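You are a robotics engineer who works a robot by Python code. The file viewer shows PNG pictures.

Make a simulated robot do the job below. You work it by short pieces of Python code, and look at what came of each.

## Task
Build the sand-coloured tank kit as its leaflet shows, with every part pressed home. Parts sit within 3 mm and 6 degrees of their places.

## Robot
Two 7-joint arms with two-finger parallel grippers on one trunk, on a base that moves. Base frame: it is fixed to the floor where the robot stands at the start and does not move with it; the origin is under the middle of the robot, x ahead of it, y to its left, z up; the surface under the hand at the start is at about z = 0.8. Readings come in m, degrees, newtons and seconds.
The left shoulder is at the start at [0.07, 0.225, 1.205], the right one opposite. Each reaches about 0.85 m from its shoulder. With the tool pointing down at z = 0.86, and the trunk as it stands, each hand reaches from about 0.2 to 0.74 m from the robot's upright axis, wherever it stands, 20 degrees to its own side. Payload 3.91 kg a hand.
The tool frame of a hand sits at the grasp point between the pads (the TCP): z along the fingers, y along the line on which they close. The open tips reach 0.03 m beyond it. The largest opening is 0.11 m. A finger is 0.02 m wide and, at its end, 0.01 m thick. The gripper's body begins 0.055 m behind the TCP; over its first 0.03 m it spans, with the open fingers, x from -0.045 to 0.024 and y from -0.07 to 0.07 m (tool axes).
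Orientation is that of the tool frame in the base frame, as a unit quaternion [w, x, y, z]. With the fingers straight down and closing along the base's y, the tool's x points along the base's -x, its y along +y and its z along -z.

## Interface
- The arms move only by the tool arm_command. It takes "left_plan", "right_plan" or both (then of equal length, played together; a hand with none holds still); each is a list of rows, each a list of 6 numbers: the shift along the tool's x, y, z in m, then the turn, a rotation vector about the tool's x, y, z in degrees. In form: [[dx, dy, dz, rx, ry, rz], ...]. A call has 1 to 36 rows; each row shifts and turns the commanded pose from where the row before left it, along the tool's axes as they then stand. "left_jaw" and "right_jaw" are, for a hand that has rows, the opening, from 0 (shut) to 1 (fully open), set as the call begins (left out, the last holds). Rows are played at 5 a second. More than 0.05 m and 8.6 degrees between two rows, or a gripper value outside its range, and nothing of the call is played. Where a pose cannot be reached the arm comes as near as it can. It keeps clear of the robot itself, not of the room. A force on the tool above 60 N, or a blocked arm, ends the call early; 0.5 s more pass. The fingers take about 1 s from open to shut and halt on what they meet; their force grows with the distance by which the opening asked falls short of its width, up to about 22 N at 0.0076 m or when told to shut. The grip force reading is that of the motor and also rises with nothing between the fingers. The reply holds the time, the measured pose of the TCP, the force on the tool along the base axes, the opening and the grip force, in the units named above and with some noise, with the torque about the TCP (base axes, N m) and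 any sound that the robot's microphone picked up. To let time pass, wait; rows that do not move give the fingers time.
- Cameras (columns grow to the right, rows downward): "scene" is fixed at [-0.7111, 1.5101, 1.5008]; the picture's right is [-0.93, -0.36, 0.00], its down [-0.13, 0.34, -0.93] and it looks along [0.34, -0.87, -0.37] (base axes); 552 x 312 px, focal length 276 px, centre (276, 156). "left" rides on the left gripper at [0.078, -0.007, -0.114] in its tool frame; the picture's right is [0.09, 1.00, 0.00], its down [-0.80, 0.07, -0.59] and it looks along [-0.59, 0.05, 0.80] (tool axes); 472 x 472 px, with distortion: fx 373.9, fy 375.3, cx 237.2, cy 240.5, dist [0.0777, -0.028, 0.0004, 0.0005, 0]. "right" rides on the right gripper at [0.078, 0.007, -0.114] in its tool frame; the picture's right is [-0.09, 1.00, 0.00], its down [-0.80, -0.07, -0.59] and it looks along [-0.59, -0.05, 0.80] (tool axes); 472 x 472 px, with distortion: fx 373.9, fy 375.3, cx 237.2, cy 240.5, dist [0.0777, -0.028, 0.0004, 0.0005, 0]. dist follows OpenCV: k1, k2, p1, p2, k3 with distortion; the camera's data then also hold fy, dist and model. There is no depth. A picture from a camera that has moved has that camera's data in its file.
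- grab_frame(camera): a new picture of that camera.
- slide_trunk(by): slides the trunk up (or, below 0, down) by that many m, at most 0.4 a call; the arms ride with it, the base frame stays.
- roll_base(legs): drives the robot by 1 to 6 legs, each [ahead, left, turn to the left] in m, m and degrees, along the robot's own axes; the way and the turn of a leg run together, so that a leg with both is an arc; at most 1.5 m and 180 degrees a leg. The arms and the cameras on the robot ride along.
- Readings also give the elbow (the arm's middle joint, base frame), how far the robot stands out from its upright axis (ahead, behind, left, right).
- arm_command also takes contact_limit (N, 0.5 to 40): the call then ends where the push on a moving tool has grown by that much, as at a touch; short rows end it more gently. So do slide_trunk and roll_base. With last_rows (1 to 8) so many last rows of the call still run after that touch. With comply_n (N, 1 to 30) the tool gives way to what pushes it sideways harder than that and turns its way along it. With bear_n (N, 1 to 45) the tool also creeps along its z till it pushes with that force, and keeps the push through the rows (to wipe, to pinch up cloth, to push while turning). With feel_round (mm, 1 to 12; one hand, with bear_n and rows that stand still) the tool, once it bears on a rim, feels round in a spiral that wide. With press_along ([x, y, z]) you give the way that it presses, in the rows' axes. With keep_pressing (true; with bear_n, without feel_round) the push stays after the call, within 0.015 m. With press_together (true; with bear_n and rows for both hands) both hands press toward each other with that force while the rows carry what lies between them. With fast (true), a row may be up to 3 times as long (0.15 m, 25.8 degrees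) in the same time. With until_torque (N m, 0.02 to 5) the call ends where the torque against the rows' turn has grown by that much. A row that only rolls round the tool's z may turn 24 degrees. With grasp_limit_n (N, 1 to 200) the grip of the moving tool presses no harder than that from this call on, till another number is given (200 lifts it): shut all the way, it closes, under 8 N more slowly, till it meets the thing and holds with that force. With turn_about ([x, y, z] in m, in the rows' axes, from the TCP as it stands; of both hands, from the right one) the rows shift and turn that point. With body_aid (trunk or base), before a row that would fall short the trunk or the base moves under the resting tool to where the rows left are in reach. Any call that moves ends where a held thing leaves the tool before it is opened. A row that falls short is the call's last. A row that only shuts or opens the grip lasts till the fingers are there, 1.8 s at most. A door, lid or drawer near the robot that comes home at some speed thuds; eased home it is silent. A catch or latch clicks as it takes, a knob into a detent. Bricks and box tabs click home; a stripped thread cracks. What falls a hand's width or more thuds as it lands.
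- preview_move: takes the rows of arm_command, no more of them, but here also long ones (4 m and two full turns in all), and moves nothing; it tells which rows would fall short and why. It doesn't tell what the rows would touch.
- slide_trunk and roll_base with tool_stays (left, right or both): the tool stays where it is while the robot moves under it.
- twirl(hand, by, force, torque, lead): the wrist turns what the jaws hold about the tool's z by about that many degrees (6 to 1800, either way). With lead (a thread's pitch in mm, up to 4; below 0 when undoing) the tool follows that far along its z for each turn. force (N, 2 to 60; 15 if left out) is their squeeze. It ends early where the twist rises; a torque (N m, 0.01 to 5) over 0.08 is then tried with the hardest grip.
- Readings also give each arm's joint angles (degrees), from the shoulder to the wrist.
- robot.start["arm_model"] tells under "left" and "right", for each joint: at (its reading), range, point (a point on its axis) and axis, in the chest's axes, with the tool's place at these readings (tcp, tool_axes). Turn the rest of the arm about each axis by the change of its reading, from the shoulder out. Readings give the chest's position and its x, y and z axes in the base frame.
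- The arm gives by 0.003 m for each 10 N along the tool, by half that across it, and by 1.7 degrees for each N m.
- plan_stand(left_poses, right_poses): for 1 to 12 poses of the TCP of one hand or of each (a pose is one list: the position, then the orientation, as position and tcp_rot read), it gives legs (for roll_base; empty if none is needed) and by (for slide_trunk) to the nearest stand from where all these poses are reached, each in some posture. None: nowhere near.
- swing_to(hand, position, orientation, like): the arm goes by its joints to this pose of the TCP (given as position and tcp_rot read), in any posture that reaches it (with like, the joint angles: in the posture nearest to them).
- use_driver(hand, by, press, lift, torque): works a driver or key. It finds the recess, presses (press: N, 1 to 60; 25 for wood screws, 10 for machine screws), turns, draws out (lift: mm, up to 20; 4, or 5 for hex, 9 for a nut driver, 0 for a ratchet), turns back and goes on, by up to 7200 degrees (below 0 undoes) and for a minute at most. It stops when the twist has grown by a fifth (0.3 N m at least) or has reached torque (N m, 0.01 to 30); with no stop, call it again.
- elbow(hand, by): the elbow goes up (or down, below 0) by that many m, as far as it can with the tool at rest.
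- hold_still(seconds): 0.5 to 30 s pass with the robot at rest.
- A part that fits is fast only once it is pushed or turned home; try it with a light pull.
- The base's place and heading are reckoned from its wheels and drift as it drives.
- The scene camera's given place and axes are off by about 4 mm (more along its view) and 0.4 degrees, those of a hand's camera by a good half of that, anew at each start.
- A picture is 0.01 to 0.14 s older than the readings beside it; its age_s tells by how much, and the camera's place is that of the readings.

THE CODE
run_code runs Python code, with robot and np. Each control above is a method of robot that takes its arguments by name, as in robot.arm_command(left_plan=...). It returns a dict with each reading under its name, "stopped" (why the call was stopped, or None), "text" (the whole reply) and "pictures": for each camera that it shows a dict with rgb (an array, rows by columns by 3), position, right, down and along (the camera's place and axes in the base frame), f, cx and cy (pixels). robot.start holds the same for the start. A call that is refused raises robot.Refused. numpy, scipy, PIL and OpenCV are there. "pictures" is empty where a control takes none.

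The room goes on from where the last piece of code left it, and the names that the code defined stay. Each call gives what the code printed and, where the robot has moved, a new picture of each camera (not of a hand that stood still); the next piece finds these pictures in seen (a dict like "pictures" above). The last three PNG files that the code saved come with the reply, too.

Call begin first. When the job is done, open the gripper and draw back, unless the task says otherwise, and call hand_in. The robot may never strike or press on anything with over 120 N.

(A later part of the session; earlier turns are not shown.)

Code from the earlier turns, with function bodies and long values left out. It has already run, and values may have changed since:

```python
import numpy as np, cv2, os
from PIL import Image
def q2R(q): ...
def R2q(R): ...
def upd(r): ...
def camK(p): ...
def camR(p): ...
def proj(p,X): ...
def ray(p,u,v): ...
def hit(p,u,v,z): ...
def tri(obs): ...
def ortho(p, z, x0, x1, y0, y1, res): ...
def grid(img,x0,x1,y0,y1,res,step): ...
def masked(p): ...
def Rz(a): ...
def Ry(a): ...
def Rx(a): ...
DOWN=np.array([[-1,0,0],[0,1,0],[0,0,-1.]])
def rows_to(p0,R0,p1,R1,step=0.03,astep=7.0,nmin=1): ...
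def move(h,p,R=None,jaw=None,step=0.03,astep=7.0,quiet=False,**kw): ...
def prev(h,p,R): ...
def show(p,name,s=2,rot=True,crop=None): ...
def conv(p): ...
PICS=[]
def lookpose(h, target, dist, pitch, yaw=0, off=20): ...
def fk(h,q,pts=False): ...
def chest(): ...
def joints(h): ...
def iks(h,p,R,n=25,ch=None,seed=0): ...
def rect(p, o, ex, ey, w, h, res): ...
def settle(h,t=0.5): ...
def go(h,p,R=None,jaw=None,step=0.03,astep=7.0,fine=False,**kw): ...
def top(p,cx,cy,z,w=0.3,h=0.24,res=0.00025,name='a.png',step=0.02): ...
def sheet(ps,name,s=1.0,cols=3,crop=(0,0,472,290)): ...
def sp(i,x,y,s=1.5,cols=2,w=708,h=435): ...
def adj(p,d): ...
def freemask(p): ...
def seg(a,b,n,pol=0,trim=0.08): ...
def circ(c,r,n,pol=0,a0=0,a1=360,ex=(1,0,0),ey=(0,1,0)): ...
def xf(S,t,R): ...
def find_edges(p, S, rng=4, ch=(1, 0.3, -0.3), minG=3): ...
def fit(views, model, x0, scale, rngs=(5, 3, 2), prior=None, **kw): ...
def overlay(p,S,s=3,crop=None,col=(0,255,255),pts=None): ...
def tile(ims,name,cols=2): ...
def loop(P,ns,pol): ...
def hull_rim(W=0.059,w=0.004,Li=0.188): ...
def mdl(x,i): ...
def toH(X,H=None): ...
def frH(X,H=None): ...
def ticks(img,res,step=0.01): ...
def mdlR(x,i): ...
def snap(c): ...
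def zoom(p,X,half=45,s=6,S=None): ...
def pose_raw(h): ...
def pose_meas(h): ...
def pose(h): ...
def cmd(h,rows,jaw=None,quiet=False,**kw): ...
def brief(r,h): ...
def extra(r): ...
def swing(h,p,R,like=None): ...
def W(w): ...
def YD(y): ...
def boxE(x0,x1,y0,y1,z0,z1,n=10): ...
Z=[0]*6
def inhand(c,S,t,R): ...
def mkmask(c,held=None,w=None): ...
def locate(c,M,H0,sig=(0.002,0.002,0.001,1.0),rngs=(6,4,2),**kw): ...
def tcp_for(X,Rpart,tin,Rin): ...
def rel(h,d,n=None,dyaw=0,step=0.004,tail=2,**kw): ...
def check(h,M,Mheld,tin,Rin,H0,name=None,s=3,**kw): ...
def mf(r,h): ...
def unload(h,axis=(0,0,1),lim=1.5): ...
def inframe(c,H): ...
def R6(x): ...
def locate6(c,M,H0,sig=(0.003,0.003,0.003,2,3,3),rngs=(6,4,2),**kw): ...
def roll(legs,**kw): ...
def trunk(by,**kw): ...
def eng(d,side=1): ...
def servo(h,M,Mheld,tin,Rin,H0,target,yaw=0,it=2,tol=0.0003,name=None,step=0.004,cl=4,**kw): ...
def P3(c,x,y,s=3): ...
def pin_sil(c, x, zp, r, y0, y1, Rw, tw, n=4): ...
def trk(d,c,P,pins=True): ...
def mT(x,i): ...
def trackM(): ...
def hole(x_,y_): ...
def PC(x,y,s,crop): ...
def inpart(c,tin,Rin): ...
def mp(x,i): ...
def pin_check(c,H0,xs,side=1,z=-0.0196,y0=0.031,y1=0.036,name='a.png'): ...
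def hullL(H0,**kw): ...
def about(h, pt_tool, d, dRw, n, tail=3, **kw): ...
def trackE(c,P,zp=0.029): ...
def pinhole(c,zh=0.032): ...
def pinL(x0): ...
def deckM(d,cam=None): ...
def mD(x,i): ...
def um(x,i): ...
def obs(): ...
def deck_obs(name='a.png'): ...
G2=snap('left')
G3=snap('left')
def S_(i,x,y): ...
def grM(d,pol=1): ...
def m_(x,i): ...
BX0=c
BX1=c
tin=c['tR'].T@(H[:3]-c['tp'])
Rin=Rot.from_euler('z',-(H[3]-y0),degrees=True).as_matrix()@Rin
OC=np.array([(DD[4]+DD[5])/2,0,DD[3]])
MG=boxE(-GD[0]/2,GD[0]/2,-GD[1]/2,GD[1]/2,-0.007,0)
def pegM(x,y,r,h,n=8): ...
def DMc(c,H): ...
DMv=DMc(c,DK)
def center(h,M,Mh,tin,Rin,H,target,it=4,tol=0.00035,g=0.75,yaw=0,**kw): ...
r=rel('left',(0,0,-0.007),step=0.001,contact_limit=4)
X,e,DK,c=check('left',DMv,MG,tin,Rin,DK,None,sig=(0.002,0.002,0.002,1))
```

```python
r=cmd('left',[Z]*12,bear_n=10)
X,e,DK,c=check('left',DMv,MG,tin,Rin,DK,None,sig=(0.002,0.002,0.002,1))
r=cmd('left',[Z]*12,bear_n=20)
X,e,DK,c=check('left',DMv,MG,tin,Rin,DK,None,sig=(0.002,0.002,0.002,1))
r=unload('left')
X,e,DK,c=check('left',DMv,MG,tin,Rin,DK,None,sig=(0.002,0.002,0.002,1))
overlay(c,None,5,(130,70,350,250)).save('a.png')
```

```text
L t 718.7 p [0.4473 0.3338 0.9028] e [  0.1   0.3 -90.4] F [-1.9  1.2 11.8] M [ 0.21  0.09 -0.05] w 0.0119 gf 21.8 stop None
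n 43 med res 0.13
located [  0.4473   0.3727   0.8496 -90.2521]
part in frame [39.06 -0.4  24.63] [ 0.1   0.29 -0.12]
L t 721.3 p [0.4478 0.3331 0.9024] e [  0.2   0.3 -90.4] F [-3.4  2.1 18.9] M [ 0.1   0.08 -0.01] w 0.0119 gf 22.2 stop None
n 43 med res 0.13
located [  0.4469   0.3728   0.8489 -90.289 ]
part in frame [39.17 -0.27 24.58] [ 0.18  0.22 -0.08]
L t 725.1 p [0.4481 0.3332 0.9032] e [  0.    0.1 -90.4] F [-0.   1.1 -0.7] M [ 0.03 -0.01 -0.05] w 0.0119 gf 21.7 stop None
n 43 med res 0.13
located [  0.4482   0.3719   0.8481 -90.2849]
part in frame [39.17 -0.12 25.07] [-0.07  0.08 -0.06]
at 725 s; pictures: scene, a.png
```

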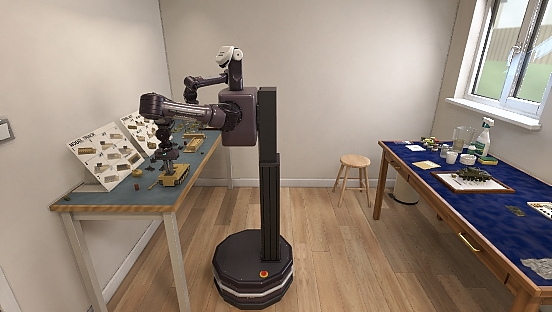

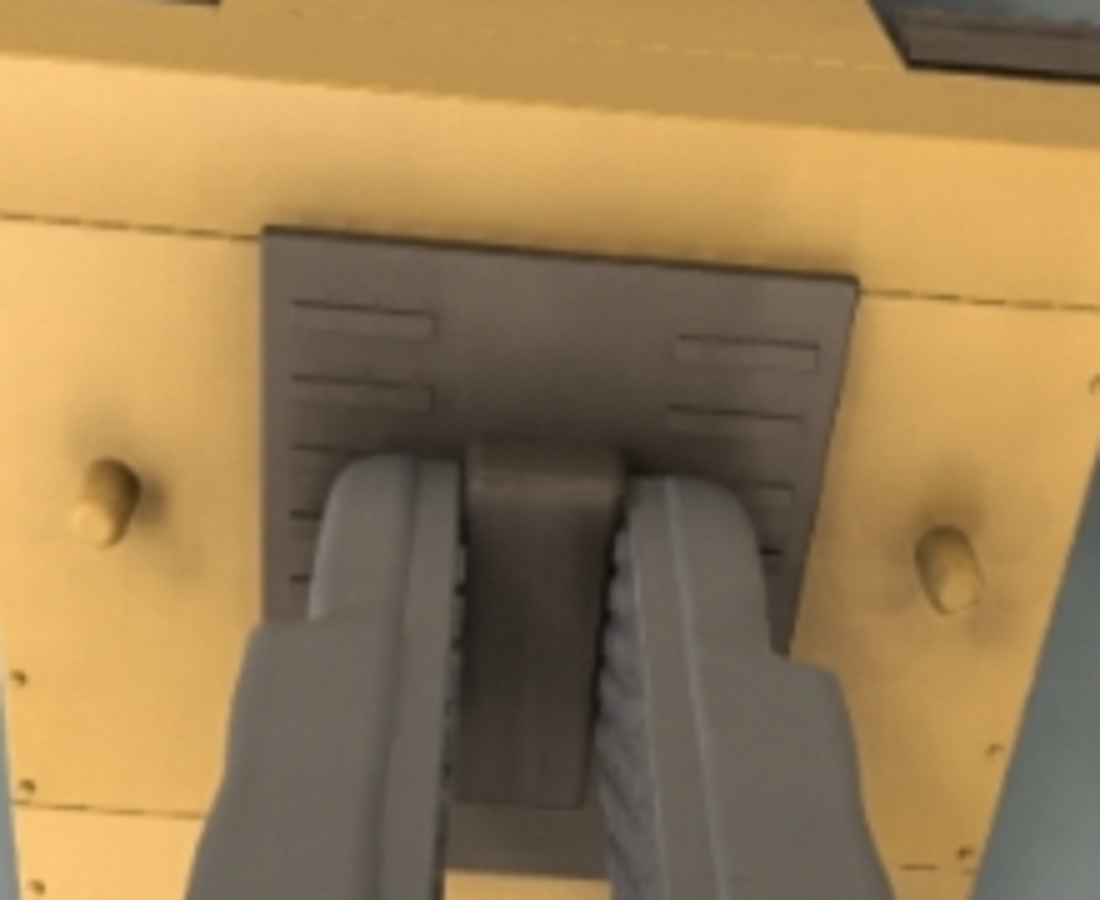

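```python
r=cmd('left',[Z]*5,jaw=W(0.024))
r=rel('left',(0,0,0.05),step=0.01)
p,R=lookpose('left',frH(OC,DK),0.22,35,-90,off=22); print(p)
r=go('left',p,R,jaw=W(0.08)); c1=snap('left')
p,R=lookpose('left',frH(OC,DK),0.22,0,-160,off=22); print(p)
r=go('left',p,R); c2=snap('left')
tile([zoom(c1,frH(OC,DK),100,3.5),zoom(c2,frH(OC,DK),100,3.5)],'a.png',2)
```

```text
L t 726.7 p [0.4483 0.3332 0.9027] e [ -0.    0.2 -90.4] F [ 0.2  0.5 -0.3] M [0.04 0.01 0.03] w 0.024 gf 0.0 stop None
L t 728.4 p [0.4477 0.3332 0.9532] e [ -0.1   0.2 -90.4] F [-0.  -0.6  0.8] M [-0.02 -0.02  0.02] w 0.024 gf 0.0 stop None
[0.4550131  0.3862588  0.93951146]
L t 730.8 p [0.454  0.3862 0.9391] e [  0.4 -35.  -90.4] F [-0.6  0.  -0.4] M [ 0.01  0.03 -0.01] w 0.0799 gf 0.1 stop None
[0.45455453 0.32596449 0.95831569]
L t 733.8 p [0.4553 0.3266 0.9586] e [   0.1   -0.1 -159.8] F [-0.4 -0.3 -0.6] M [0.01 0.01 0.01] w 0.0799 gf 0.1 stop None
at 734 s; pictures: scene, left, a.png
```

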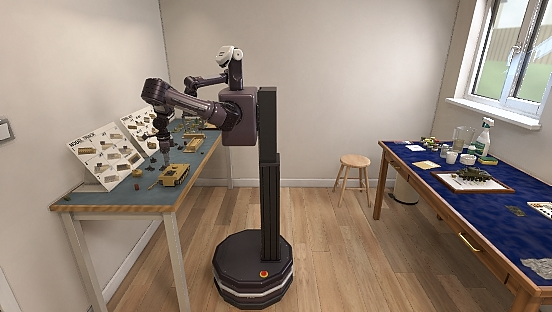

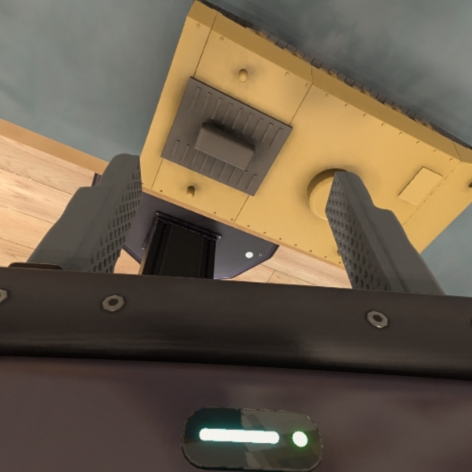

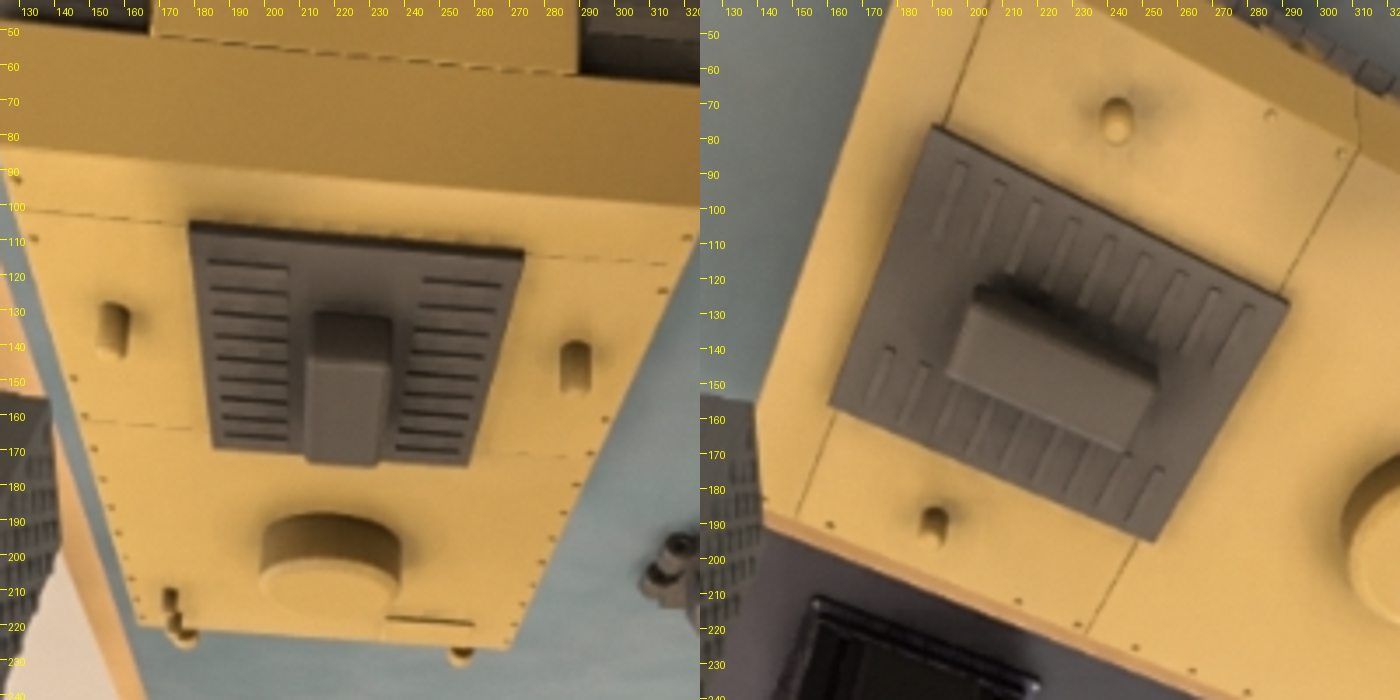

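```python
for p in PICS:
    if p.get('cam')!='scene' and p['along'][0]>0.6 and p['position'][1]<0.1: print(p['id'],p['cam'],np.round(p['position'],3),np.round(p['along'],2))
tile([zoom(BX0,(0.903,0.492,0.806),42,8),zoom(BX1,(0.903,0.492,0.806),48,7),zoom(G3,(0.903,0.492,0.806),34,10),zoom(G2,(0.903,0.492,0.806),28,12)],'a.png',2)
```

```text
0 right [ 0.473 -0.282  1.339] [ 0.87 -0.05 -0.48]
3 right [ 0.588 -0.174  1.128] [ 0.97 -0.06 -0.24]
4 right [ 0.589 -0.385  1.123] [ 0.97 -0.05 -0.23]
5 right [ 0.546 -0.381  1.048] [ 0.95 -0.05 -0.3 ]
6 right [ 0.547 -0.181  1.046] [ 0.95 -0.05 -0.3 ]
7 right [ 0.656 -0.229  1.094] [ 0.98 -0.05 -0.2 ]
8 right [ 0.655 -0.327  1.096] [ 0.98 -0.05 -0.2 ]
at 734 s; pictures: a.png
```

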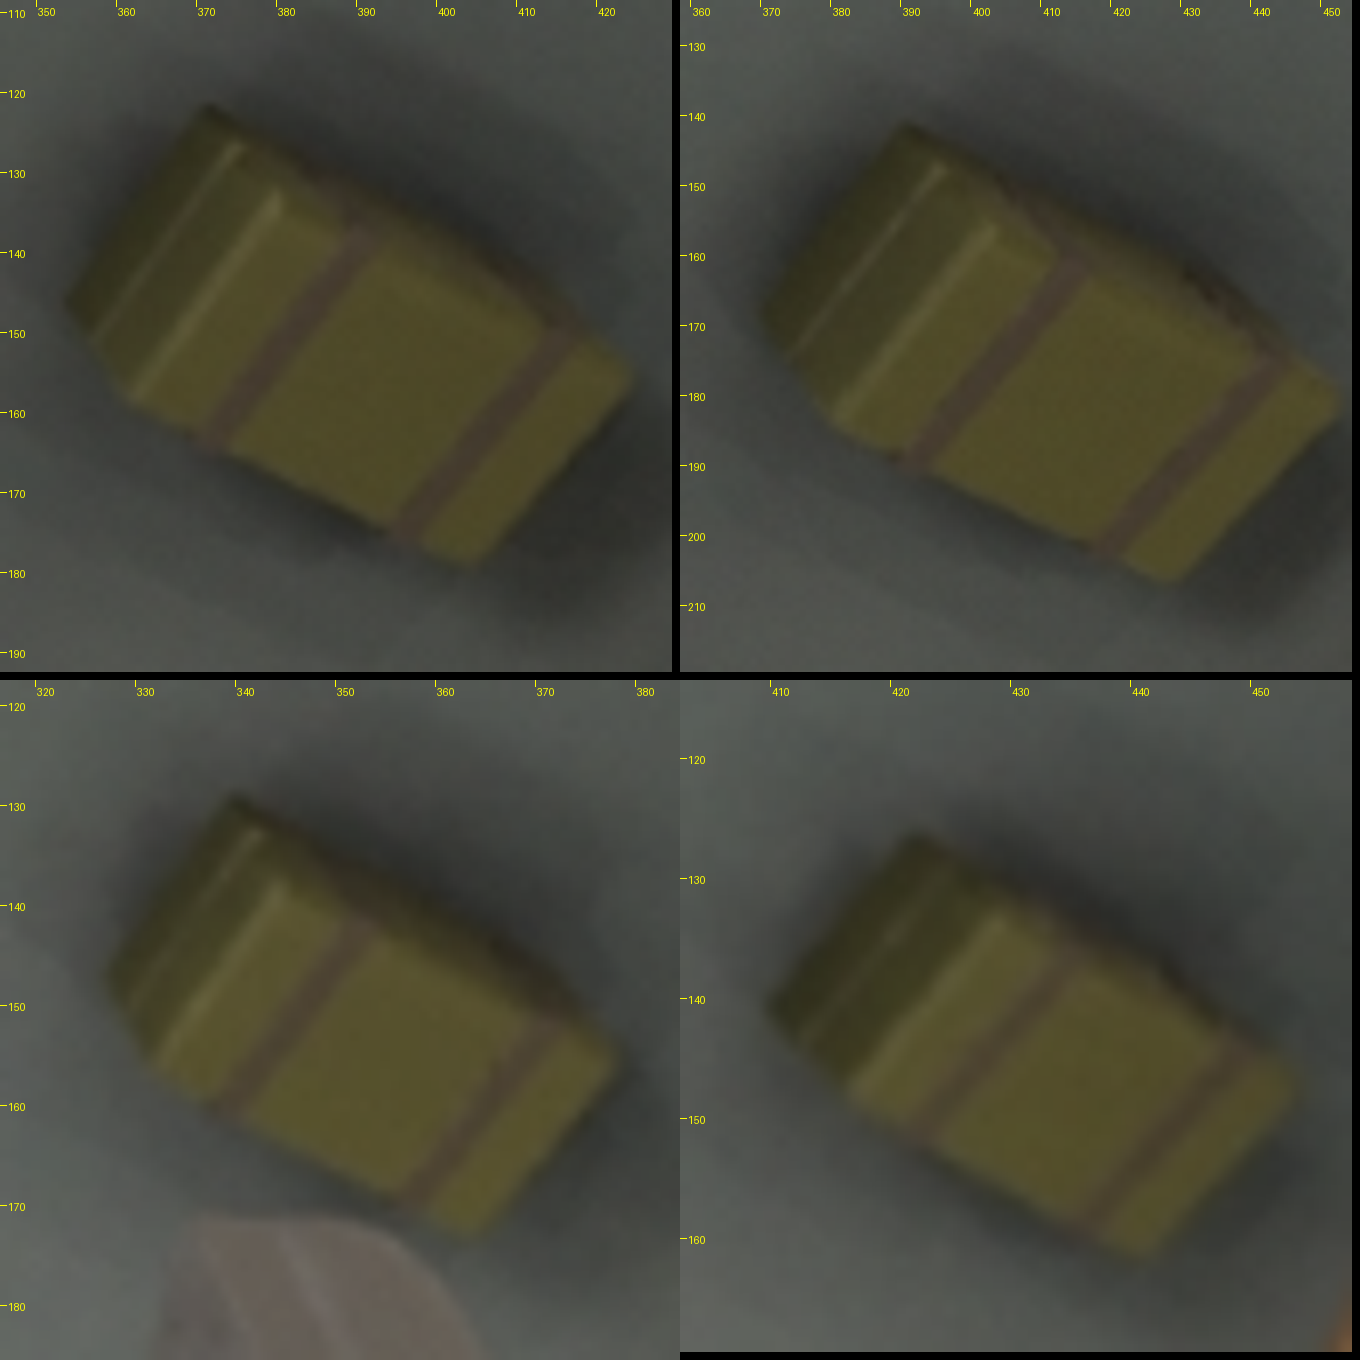

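```python
ims=[Image.fromarray(PICS[i]['rgb']).crop((0,0,472,300)).rotate(180).resize((1416,900),Image.LANCZOS) for i in (5,6,7,8)]
tile(ims[:2],'a.png',1); tile(ims[2:],'b.png',1)
```

```text
at 734 s; pictures: a.png, b.png
```

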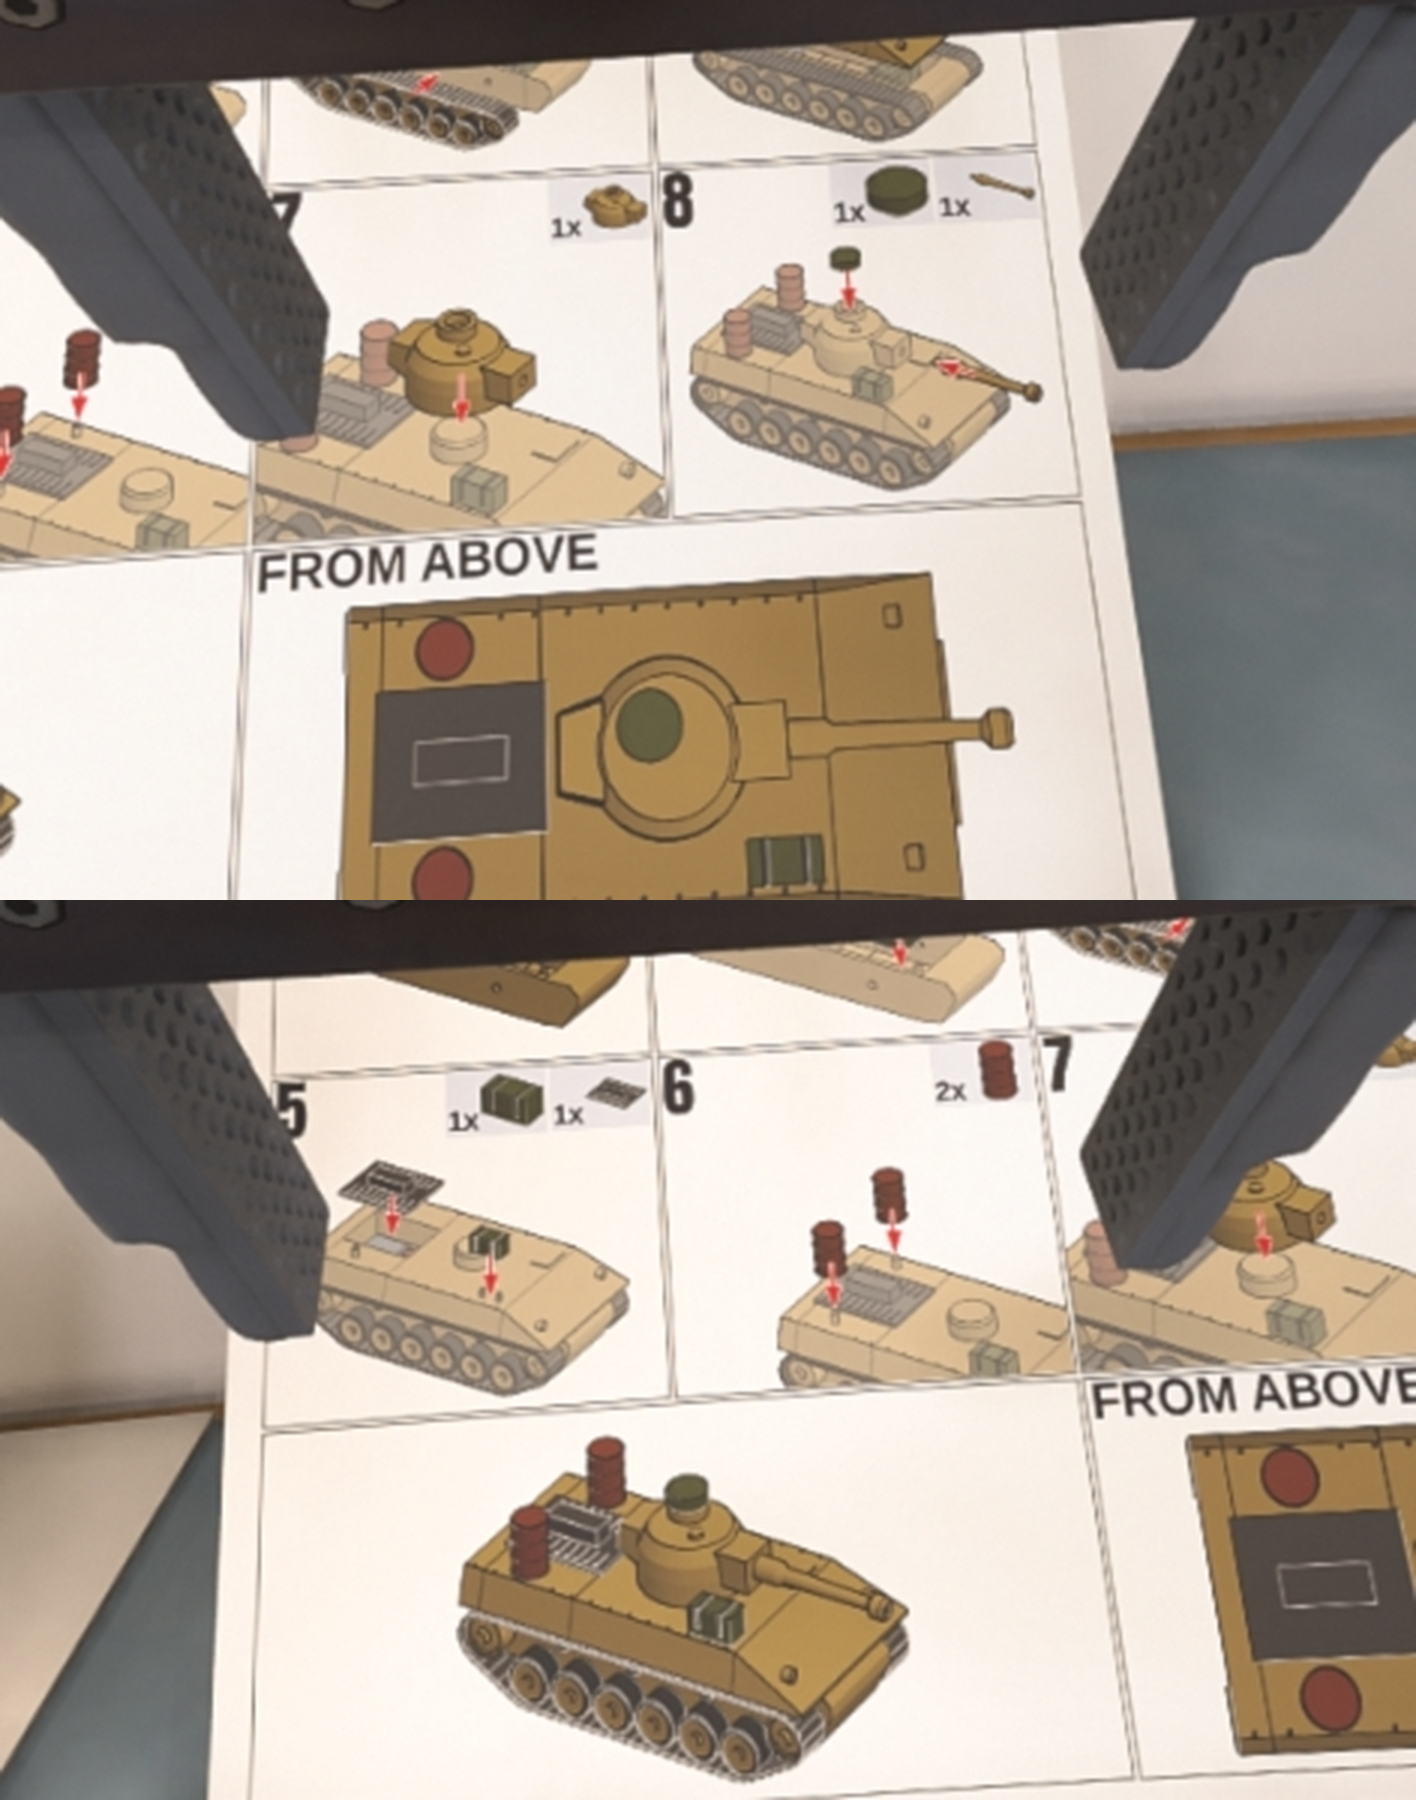

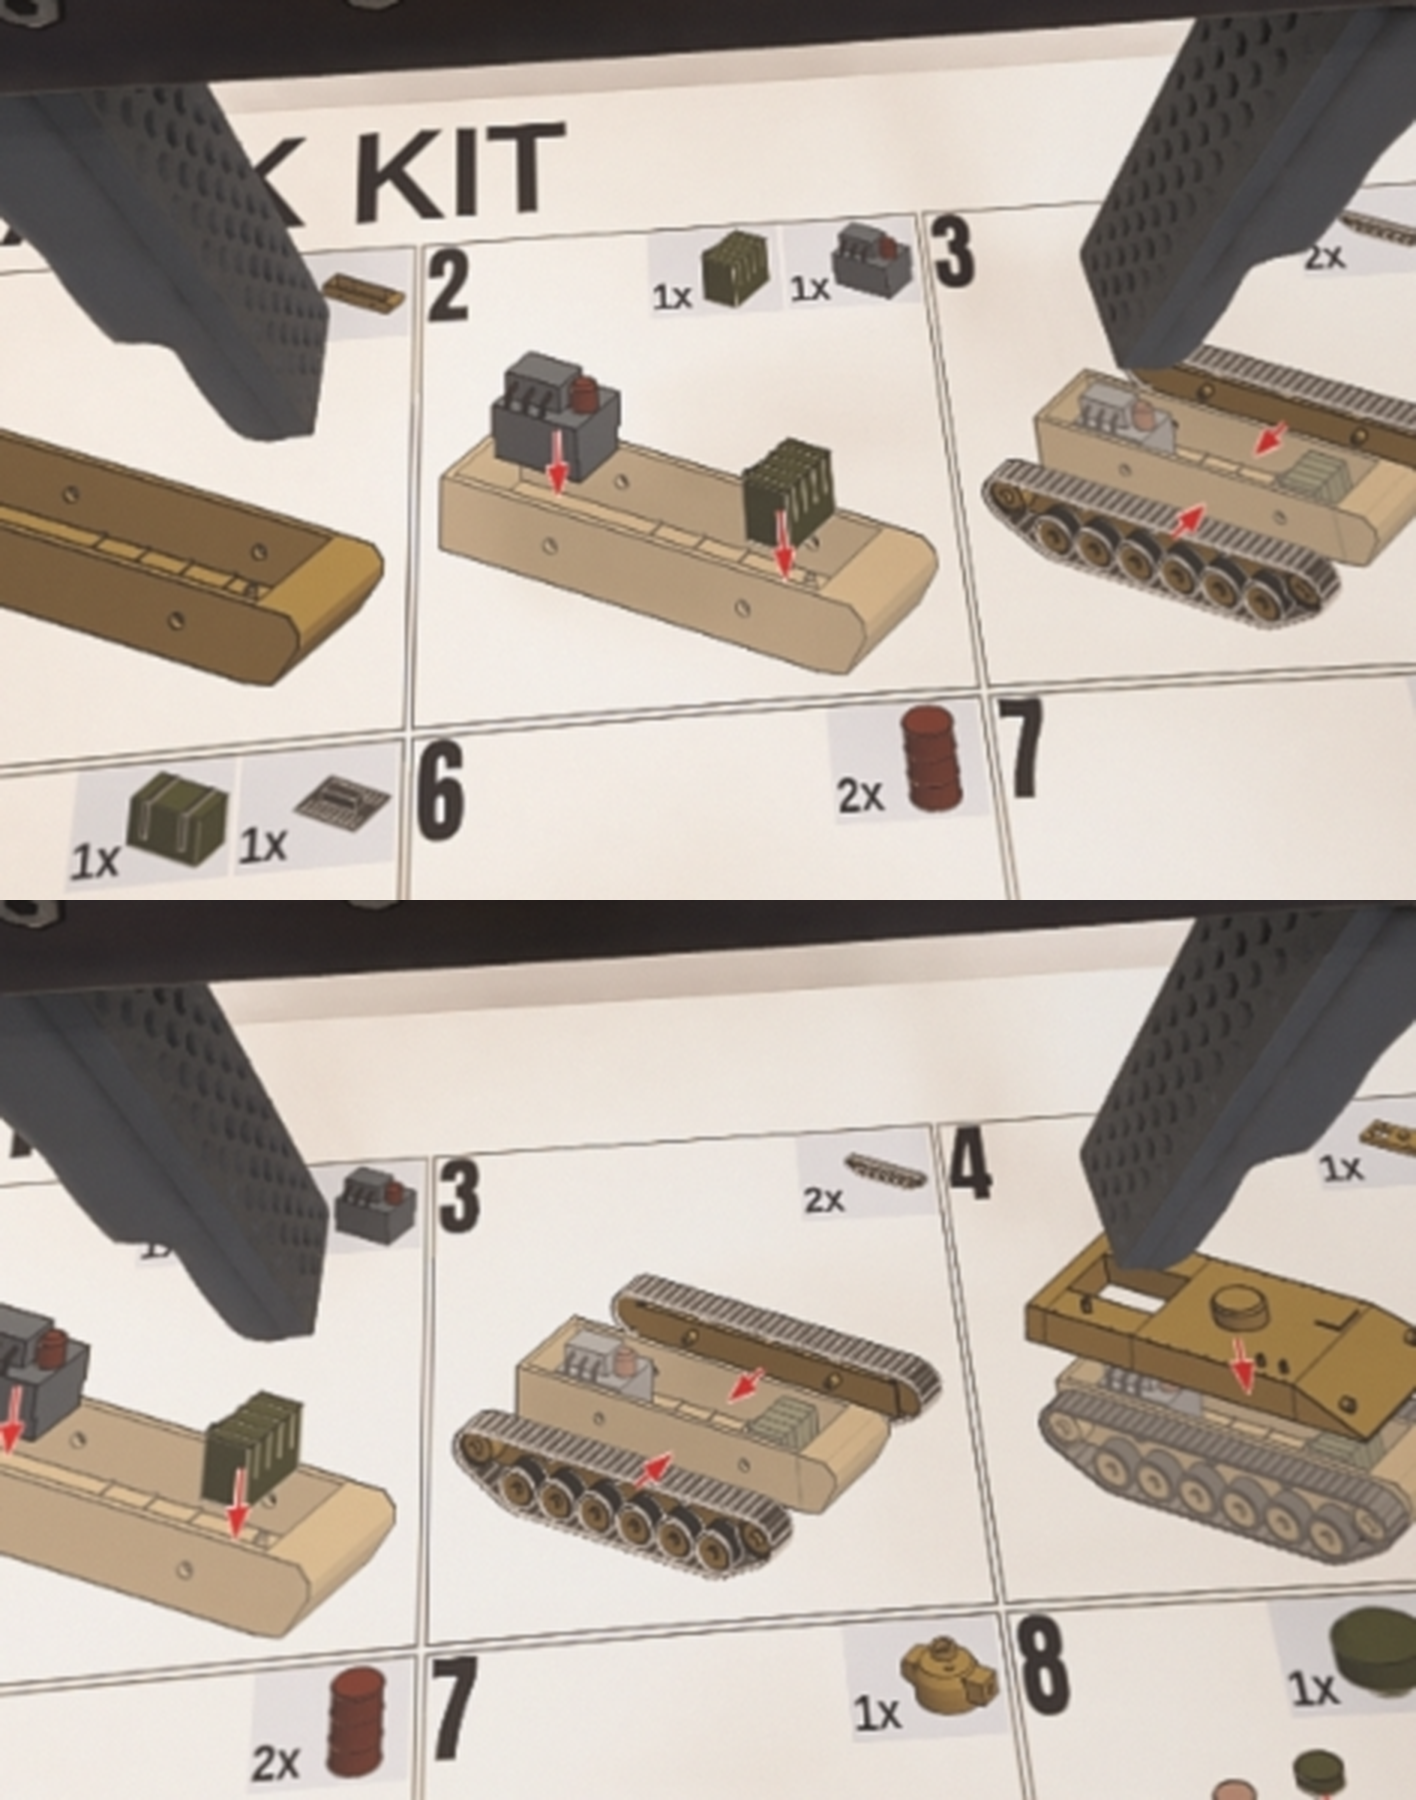

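```python
VB=[BX0,BX1,G3,G2]
C={'nl':[(379.5,133),(402.5,156),(344,138),(428.8,133)],'nr':[(362,158.7),(380,184),(331.5,156),(416.3,148.3)],'fl':[(424.5,155),(452.5,180.5),(378.7,155.5),(454.5,147)],'fr':[(404.5,179.5),(429,207),(364,173.3),(441.5,161.7)],
   'bl':[(371.5,121.3),(391,141),(340,128.7),(422.5,126)],'br':[(353.5,146),(370,168),(327,147),(409.5,140.5)]}
for k,v in C.items():
    X,res=tri([(c,)+uv for c,uv in zip(VB,v)]); print(k,np.round(X,4),np.round(np.abs(res).max(),1), [np.round(hit(c,*uv,0.7993 if k[0]=='b' else 0.816)[:2],4) for c,uv in zip(VB,v)])
r=go('left',np.array([0.50,0.45,0.99]),YD(-90))
r=go('left',np.array([0.57,0.52,0.98]),Rz(-22)@Ry(-15)@DOWN)
```

```text
nl [0.892  0.5043 0.8186] 1.8 [array([0.8924, 0.504 ]), array([0.894 , 0.5031]), array([0.8927, 0.5043]), array([0.8934, 0.5021])]
nr [0.8881 0.4916 0.8168] 2.0 [array([0.8879, 0.4917]), array([0.8889, 0.4909]), array([0.8881, 0.4926]), array([0.8888, 0.4898])]
fl [0.9167 0.4939 0.8155] 1.5 [array([0.9156, 0.4947]), array([0.9167, 0.4937]), array([0.9165, 0.495 ]), array([0.9169, 0.4929])]
fr [0.9105 0.4825 0.8178] 1.6 [array([0.9107, 0.4821]), array([0.912 , 0.4812]), array([0.9111, 0.4828]), array([0.9123, 0.4805])]
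bl [0.8922 0.5048 0.8051] 1.8 [array([0.8938, 0.5035]), array([0.8953, 0.5024]), array([0.8941, 0.5039]), array([0.8955, 0.5016])]
br [0.8876 0.4921 0.8033] 1.4 [array([0.8883, 0.491 ]), array([0.8899, 0.4899]), array([0.8888, 0.4915]), array([0.8898, 0.4895])]
L t 736.6 p [0.5002 0.4488 0.9896] e [ -0.2  -0.1 -90. ] F [ 0.3  1.2 -0.5] M [ 0.   -0.02  0.02] w 0.0799 gf 0.0 stop None
L t 739.1 p [0.5712 0.5218 0.9793] e [ -0.3 -14.9 -21.8] F [ 0.2  0.  -0.2] M [-0.04  0.01  0.  ] w 0.0799 gf 0.0 stop None
at 739 s; pictures: scene, left
```

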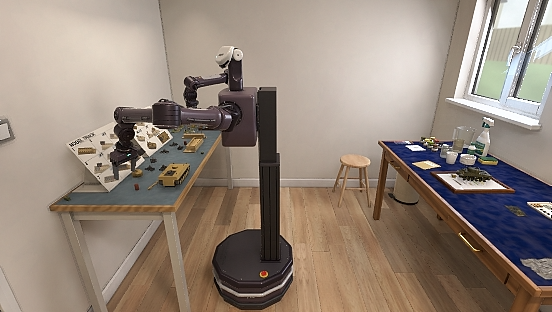

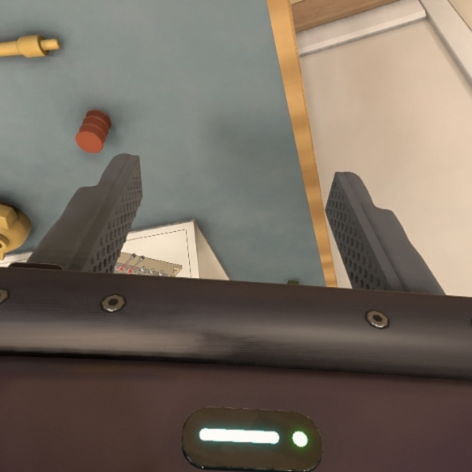

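```python
RB=Rz(-22.5)@Ry(-25)@DOWN
r=go('left',np.array([0.58,0.53,0.96]),RB,jaw=W(0.04))
r=roll([[0.165,0,0]])
def armpts(h):
    cp,cR=chest(); t,Rt,P=fk(h,joints(h),True); return np.round(P@cR.T+cp,3)
tipB=np.array([0.902,0.4925,0.8075]); pB=tipB-RB[:,2]*0.03
print(pB); prev('left',pB,RB)
r=go('left',pB-RB[:,2]*0.07+[0,0.012,0],RB,step=0.02,contact_limit=8); print(armpts('left'))
B1=snap('left')
r=go('left',pB-RB[:,2]*0.03,RB,step=0.01,contact_limit=5,fine=True); print(armpts('left'))
B2=snap('left')
sheet([B1,B2],'a.png',1.5,2)
```

```text
L t 740.1 p [0.5806 0.5297 0.9606] e [  0.3 -24.9 -22.6] F [-0.2 -0.2  0.2] M [-0.   -0.03 -0.01] w 0.0394 gf 0.1 stop None
base [0.191 0.236 0.   ] -0.3000000000000007 None
[0.89028655 0.49735187 0.83468923]
every row is in reach
L t 748.2 p [0.8631 0.5213 0.8994] e [  0.  -25.  -22.6] F [-0.6  0.2  0.5] M [-0.01  0.   -0.01] w 0.0394 gf 0.1 stop None
[[0.264 0.389 1.203]
 [0.265 0.459 1.203]
 [0.33  0.52  1.213]
 [0.497 0.648 1.23 ]
 [0.751 0.552 1.14 ]
 [0.786 0.55  1.074]
 [0.808 0.541 1.024]]
L t 752.2 p [0.8785 0.5023 0.8615] e [ -0.  -25.  -22.6] F [ 0.1 -0.4  0.4] M [-0.05 -0.02  0.  ] w 0.0394 gf 0.1 stop None
[[0.264 0.389 1.203]
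 [0.265 0.459 1.203]
 [0.337 0.513 1.207]
 [0.516 0.623 1.207]
 [0.766 0.533 1.101]
 [0.802 0.531 1.035]
 [0.823 0.522 0.985]]
at 752 s; pictures: scene, right, left, a.png
```

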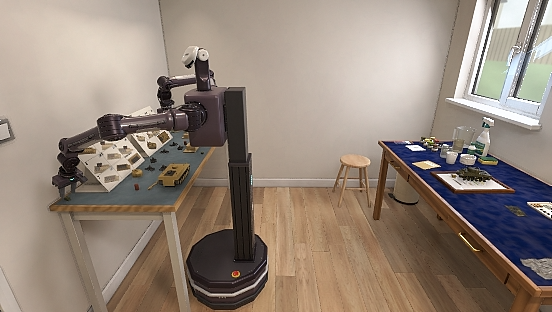

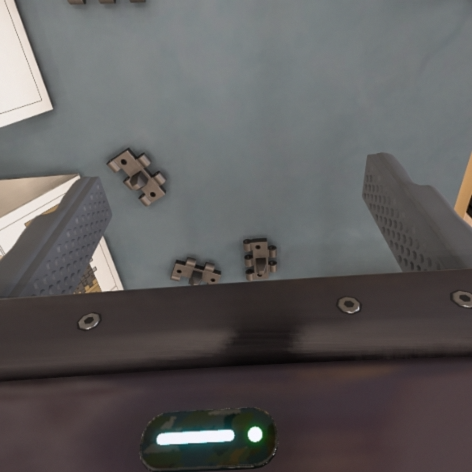

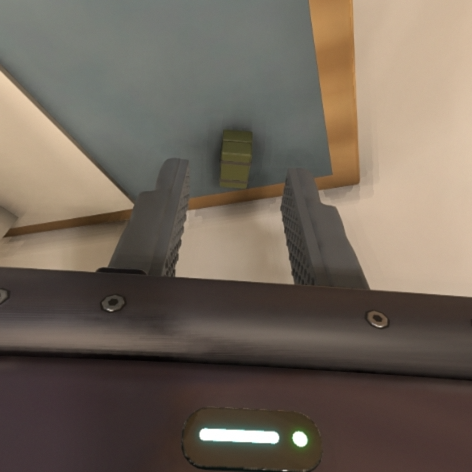

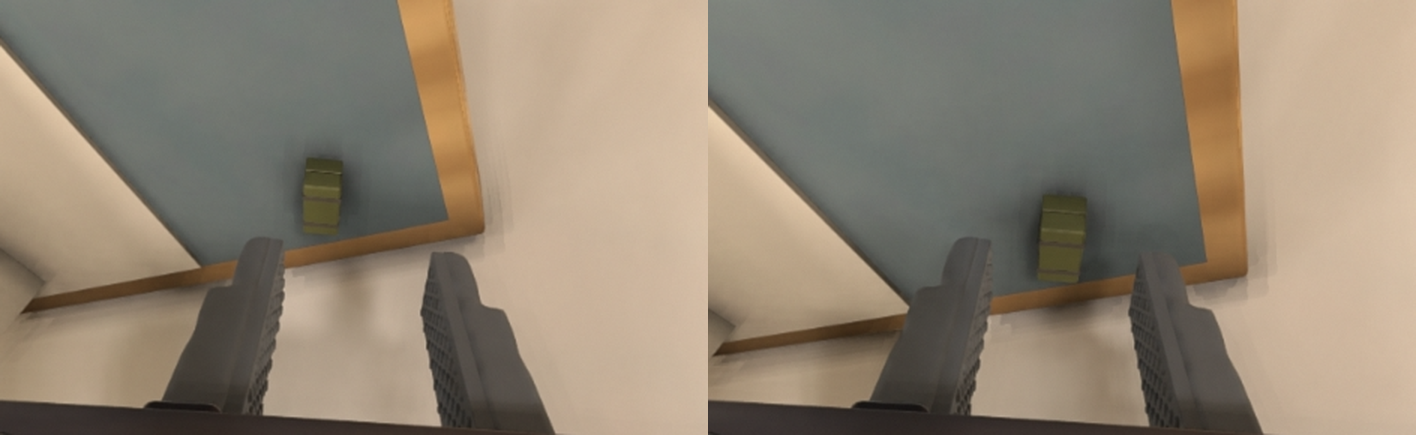

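```python
def boxSil(L,Wd,Hh,cam,n=8,inner=True):
    # visible outline edges of an upright box; cam in the box frame
    V=np.array([[sx*L/2,sy*Wd/2,z] for sx in (-1,1) for sy in (-1,1) for z in (0,Hh)]); S=[]
    faces={('x',-1):cam[0]<-L/2,('x',1):cam[0]>L/2,('y',-1):cam[1]<-Wd/2,('y',1):cam[1]>Wd/2,('z',-1):cam[2]<0,('z',1):cam[2]>Hh}
    ce=np.array([0,0,Hh/2])
    for i in range(8):
        for j in range(i+1,8):
            df=np.abs(V[i]-V[j])>1e-9
            if df.sum()!=1: continue
            fs=[faces[('xyz'[k],1 if V[i][k]>ce[k] else -1)] for k in range(3) if not df[k]]
            if sum(fs)==1:
                a,b=V[i],V[j]; s=np.dot(np.cross(b-a,ce-a),cam-a)
                S.append(seg(a,b,n,1 if s>0 else -1,0.15))
    return np.vstack(S)
VB=[B2,B1,BX0,BX1,G3]
for c,w in zip(VB,[0.04,0.04,0.024,0.012,0.08]): mkmask(c,w=w)
HB0=np.array([0.902,0.4925,0.7993,-22.5])
cams=[inframe(c,HB0)['position'] for c in VB]
def m_(x,i):
    off=np.r_[0,0,x[6:14]].reshape(5,2)[i]
    return VB[i],xf(boxSil(*x[3:6],cams[i]),np.r_[x[:2]+off,0.7993],Rz(x[2]))
x=fit(5,m_,np.r_[0.902,0.4925,-22.5,0.0255,0.014,0.0165,np.zeros(8)],[.001,.001,.3]+[.001]*11,(6,4,2),prior=lambda x:x[6:]/0.002*0.3,ch=(0.6,0.6,-1.4),minG=2)
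print(np.round(x,4)); BD=x[3:6].copy(); HB=np.r_[x[:2],0.7993,x[2]]
tile([zoom(c,HB[:3]+[0,0,0.008],45,7,m_(x,i)[1]) for i,c in enumerate(VB[:4])],'a.png',2)
```

```text
n 245 med res 0.18
[  0.9033   0.4909 -22.9269   0.0256   0.0139   0.0146  -0.0004  -0.0002  -0.0005   0.0013   0.0009   0.0003  -0.0003   0.0017]
at 752 s; pictures: a.png
```

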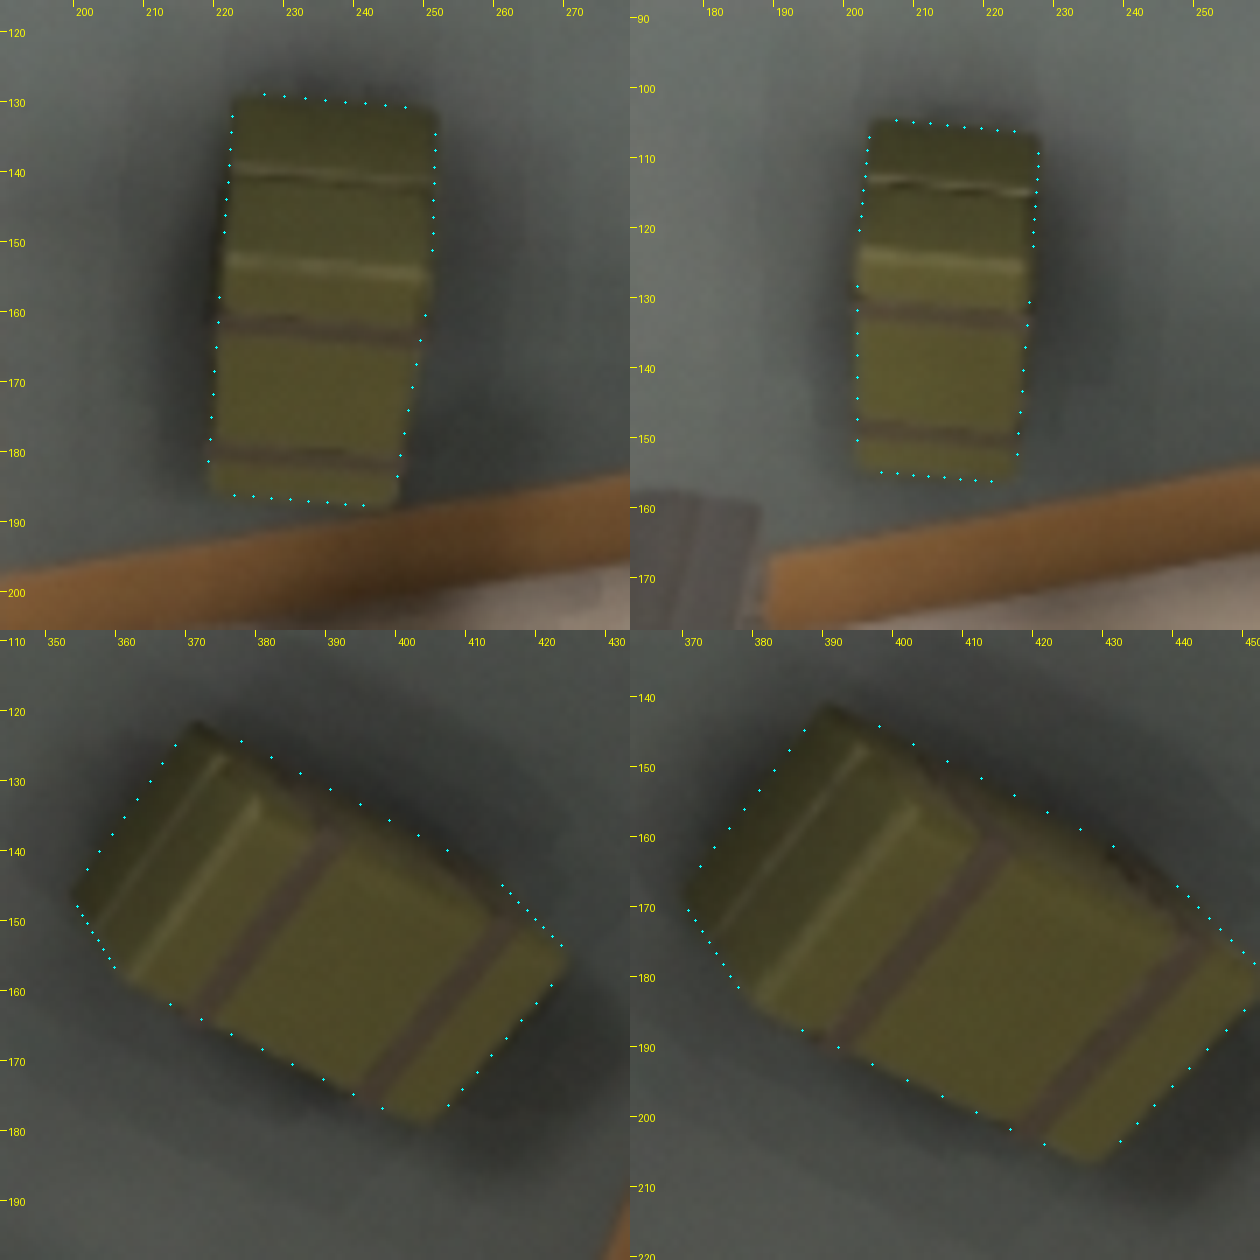

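```python
RB=Rz(HB[3])@Ry(-25)@DOWN
tipB=frH((0.0005,0,0.0075),HB); pB=tipB-RB[:,2]*0.03
r=go('left',pB+[0,0,0.014],RB,jaw=W(0.028),step=0.005,contact_limit=4,fine=True)
r=go('left',pB,RB,step=0.003,contact_limit=4,fine=True)
c=snap('left'); mkmask(c); M=boxSil(*BD,inframe(c,HB)['position'])
H=locate(c,M,HB,sig=(0.002,0.002,0.0005,1),ch=(0.6,0.6,-1.4),minG=2); print('tip in box',np.round(toH(c['tp']+c['tR'][:,2]*0.03,H)*1000,2))
zoom(c,HB[:3]+[0,0,0.008],60,7,xf(M,H[:3],Rz(H[3]))).save('a.png')
```

```text
L t 754.9 p [0.8923 0.4956 0.8478] e [  0.1 -25.1 -23. ] F [-0.2 -0.3  0.3] M [ 0.03 -0.    0.01] w 0.0275 gf 0.2 stop None
L t 757.8 p [0.8922 0.4957 0.8343] e [  0.1 -25.1 -22.9] F [0.8 0.1 0.5] M [ 0.02  0.   -0.02] w 0.0275 gf 0.1 stop None
n 48 med res 0.27
located [  0.9029   0.4907   0.7999 -22.9028]
tip in box [1.09 0.19 7.83]
at 758 s; pictures: scene, left, a.png
```

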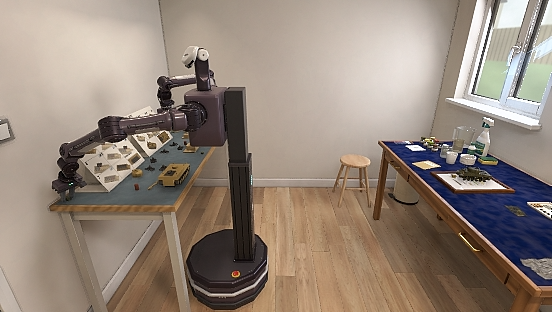

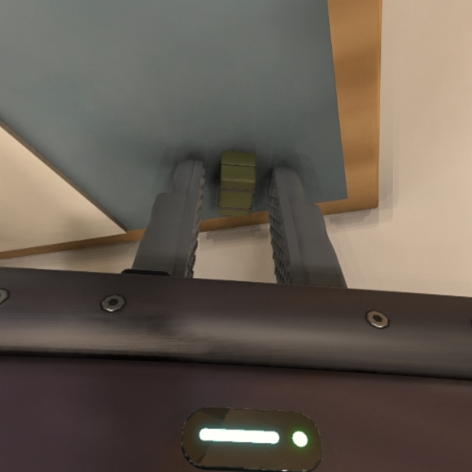

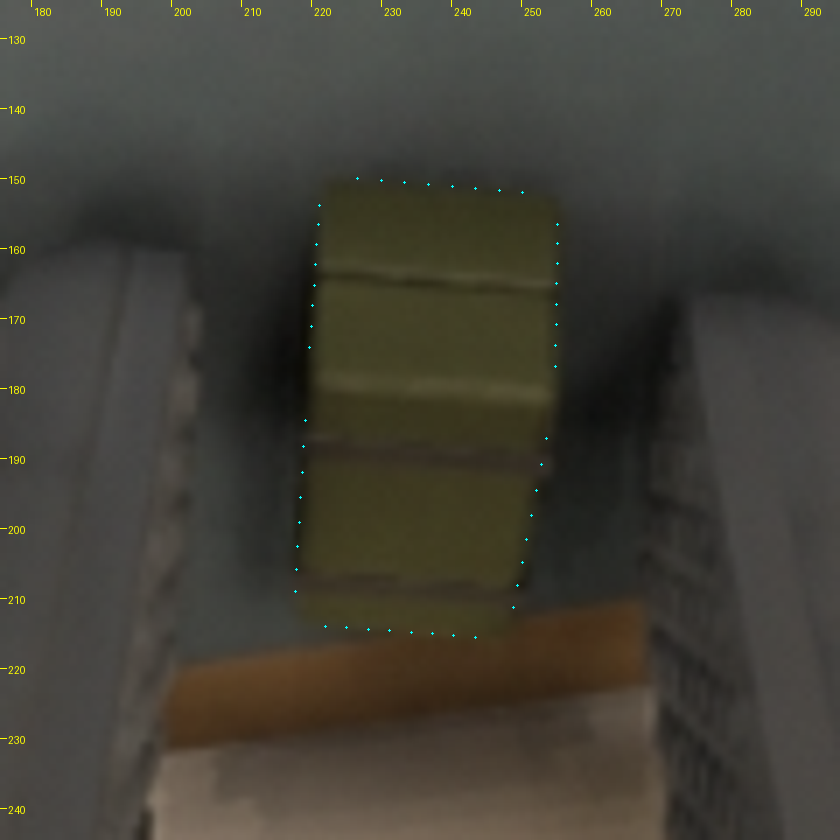

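```python
r=rel('left',(0,0,-0.006),step=0.0007,contact_limit=2.5)
zt=np.mean([snap('left')['tp'][2] for i in range(1)]); print(zt,pose('left')[0])
r=rel('left',(0,0,0.002),tail=3)
r=cmd('left',[Z]*7,jaw=0)
c=snap('left'); c['mask']=np.ones((472,472),np.uint8)
M=boxSil(*BD,inframe(c,HB)['position'])
H=locate(c,M,HB,sig=(0.002,0.002,0.0005,1),ch=(0.6,0.6,-1.4),minG=2); print('tip in box',np.round(toH(c['tp']+c['tR'][:,2]*0.03,H)*1000,2))
zoom(c,HB[:3]+[0,0,0.008],60,7,xf(M,H[:3],Rz(H[3]))).save('a.png'); CB=c; HB2=H
```

```text
L t 759.7 p [0.8921 0.4953 0.8316] e [  0.1 -25.1 -23. ] F [ 0.   0.1 -0.1] M [-0.    0.04  0.02] w 0.0275 gf 0.1 stop stopped in row 7 (left hand): the force on the tool changed by as much as was asked; the commanded pose now lies on the row's line, as far along as the tool got
   > stopped in row 7 (left hand): the force on the tool changed by as much as was asked; the commanded pose now lies on the row's line, as far along as the tool got
0.832141087613193 [0.89209334 0.49534222 0.83162054]
L t 760.6 p [0.8919 0.4955 0.8337] e [  0.1 -25.1 -23. ] F [ 0.7 -0.3  0.1] M [ 0.    0.   -0.03] w 0.0275 gf 0.0 stop None
L t 762.6 p [0.8916 0.4957 0.8338] e [  0.1 -25.  -23. ] F [1.  0.9 0.9] M [ 0.    0.04 -0.01] w 0.0138 gf 22.0 stop None
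n 46 med res 0.24
located [  0.902    0.4916   0.8001 -22.3485]
tip in box [ 0.52 -0.28  7.12]
at 763 s; pictures: scene, left, a.png
```

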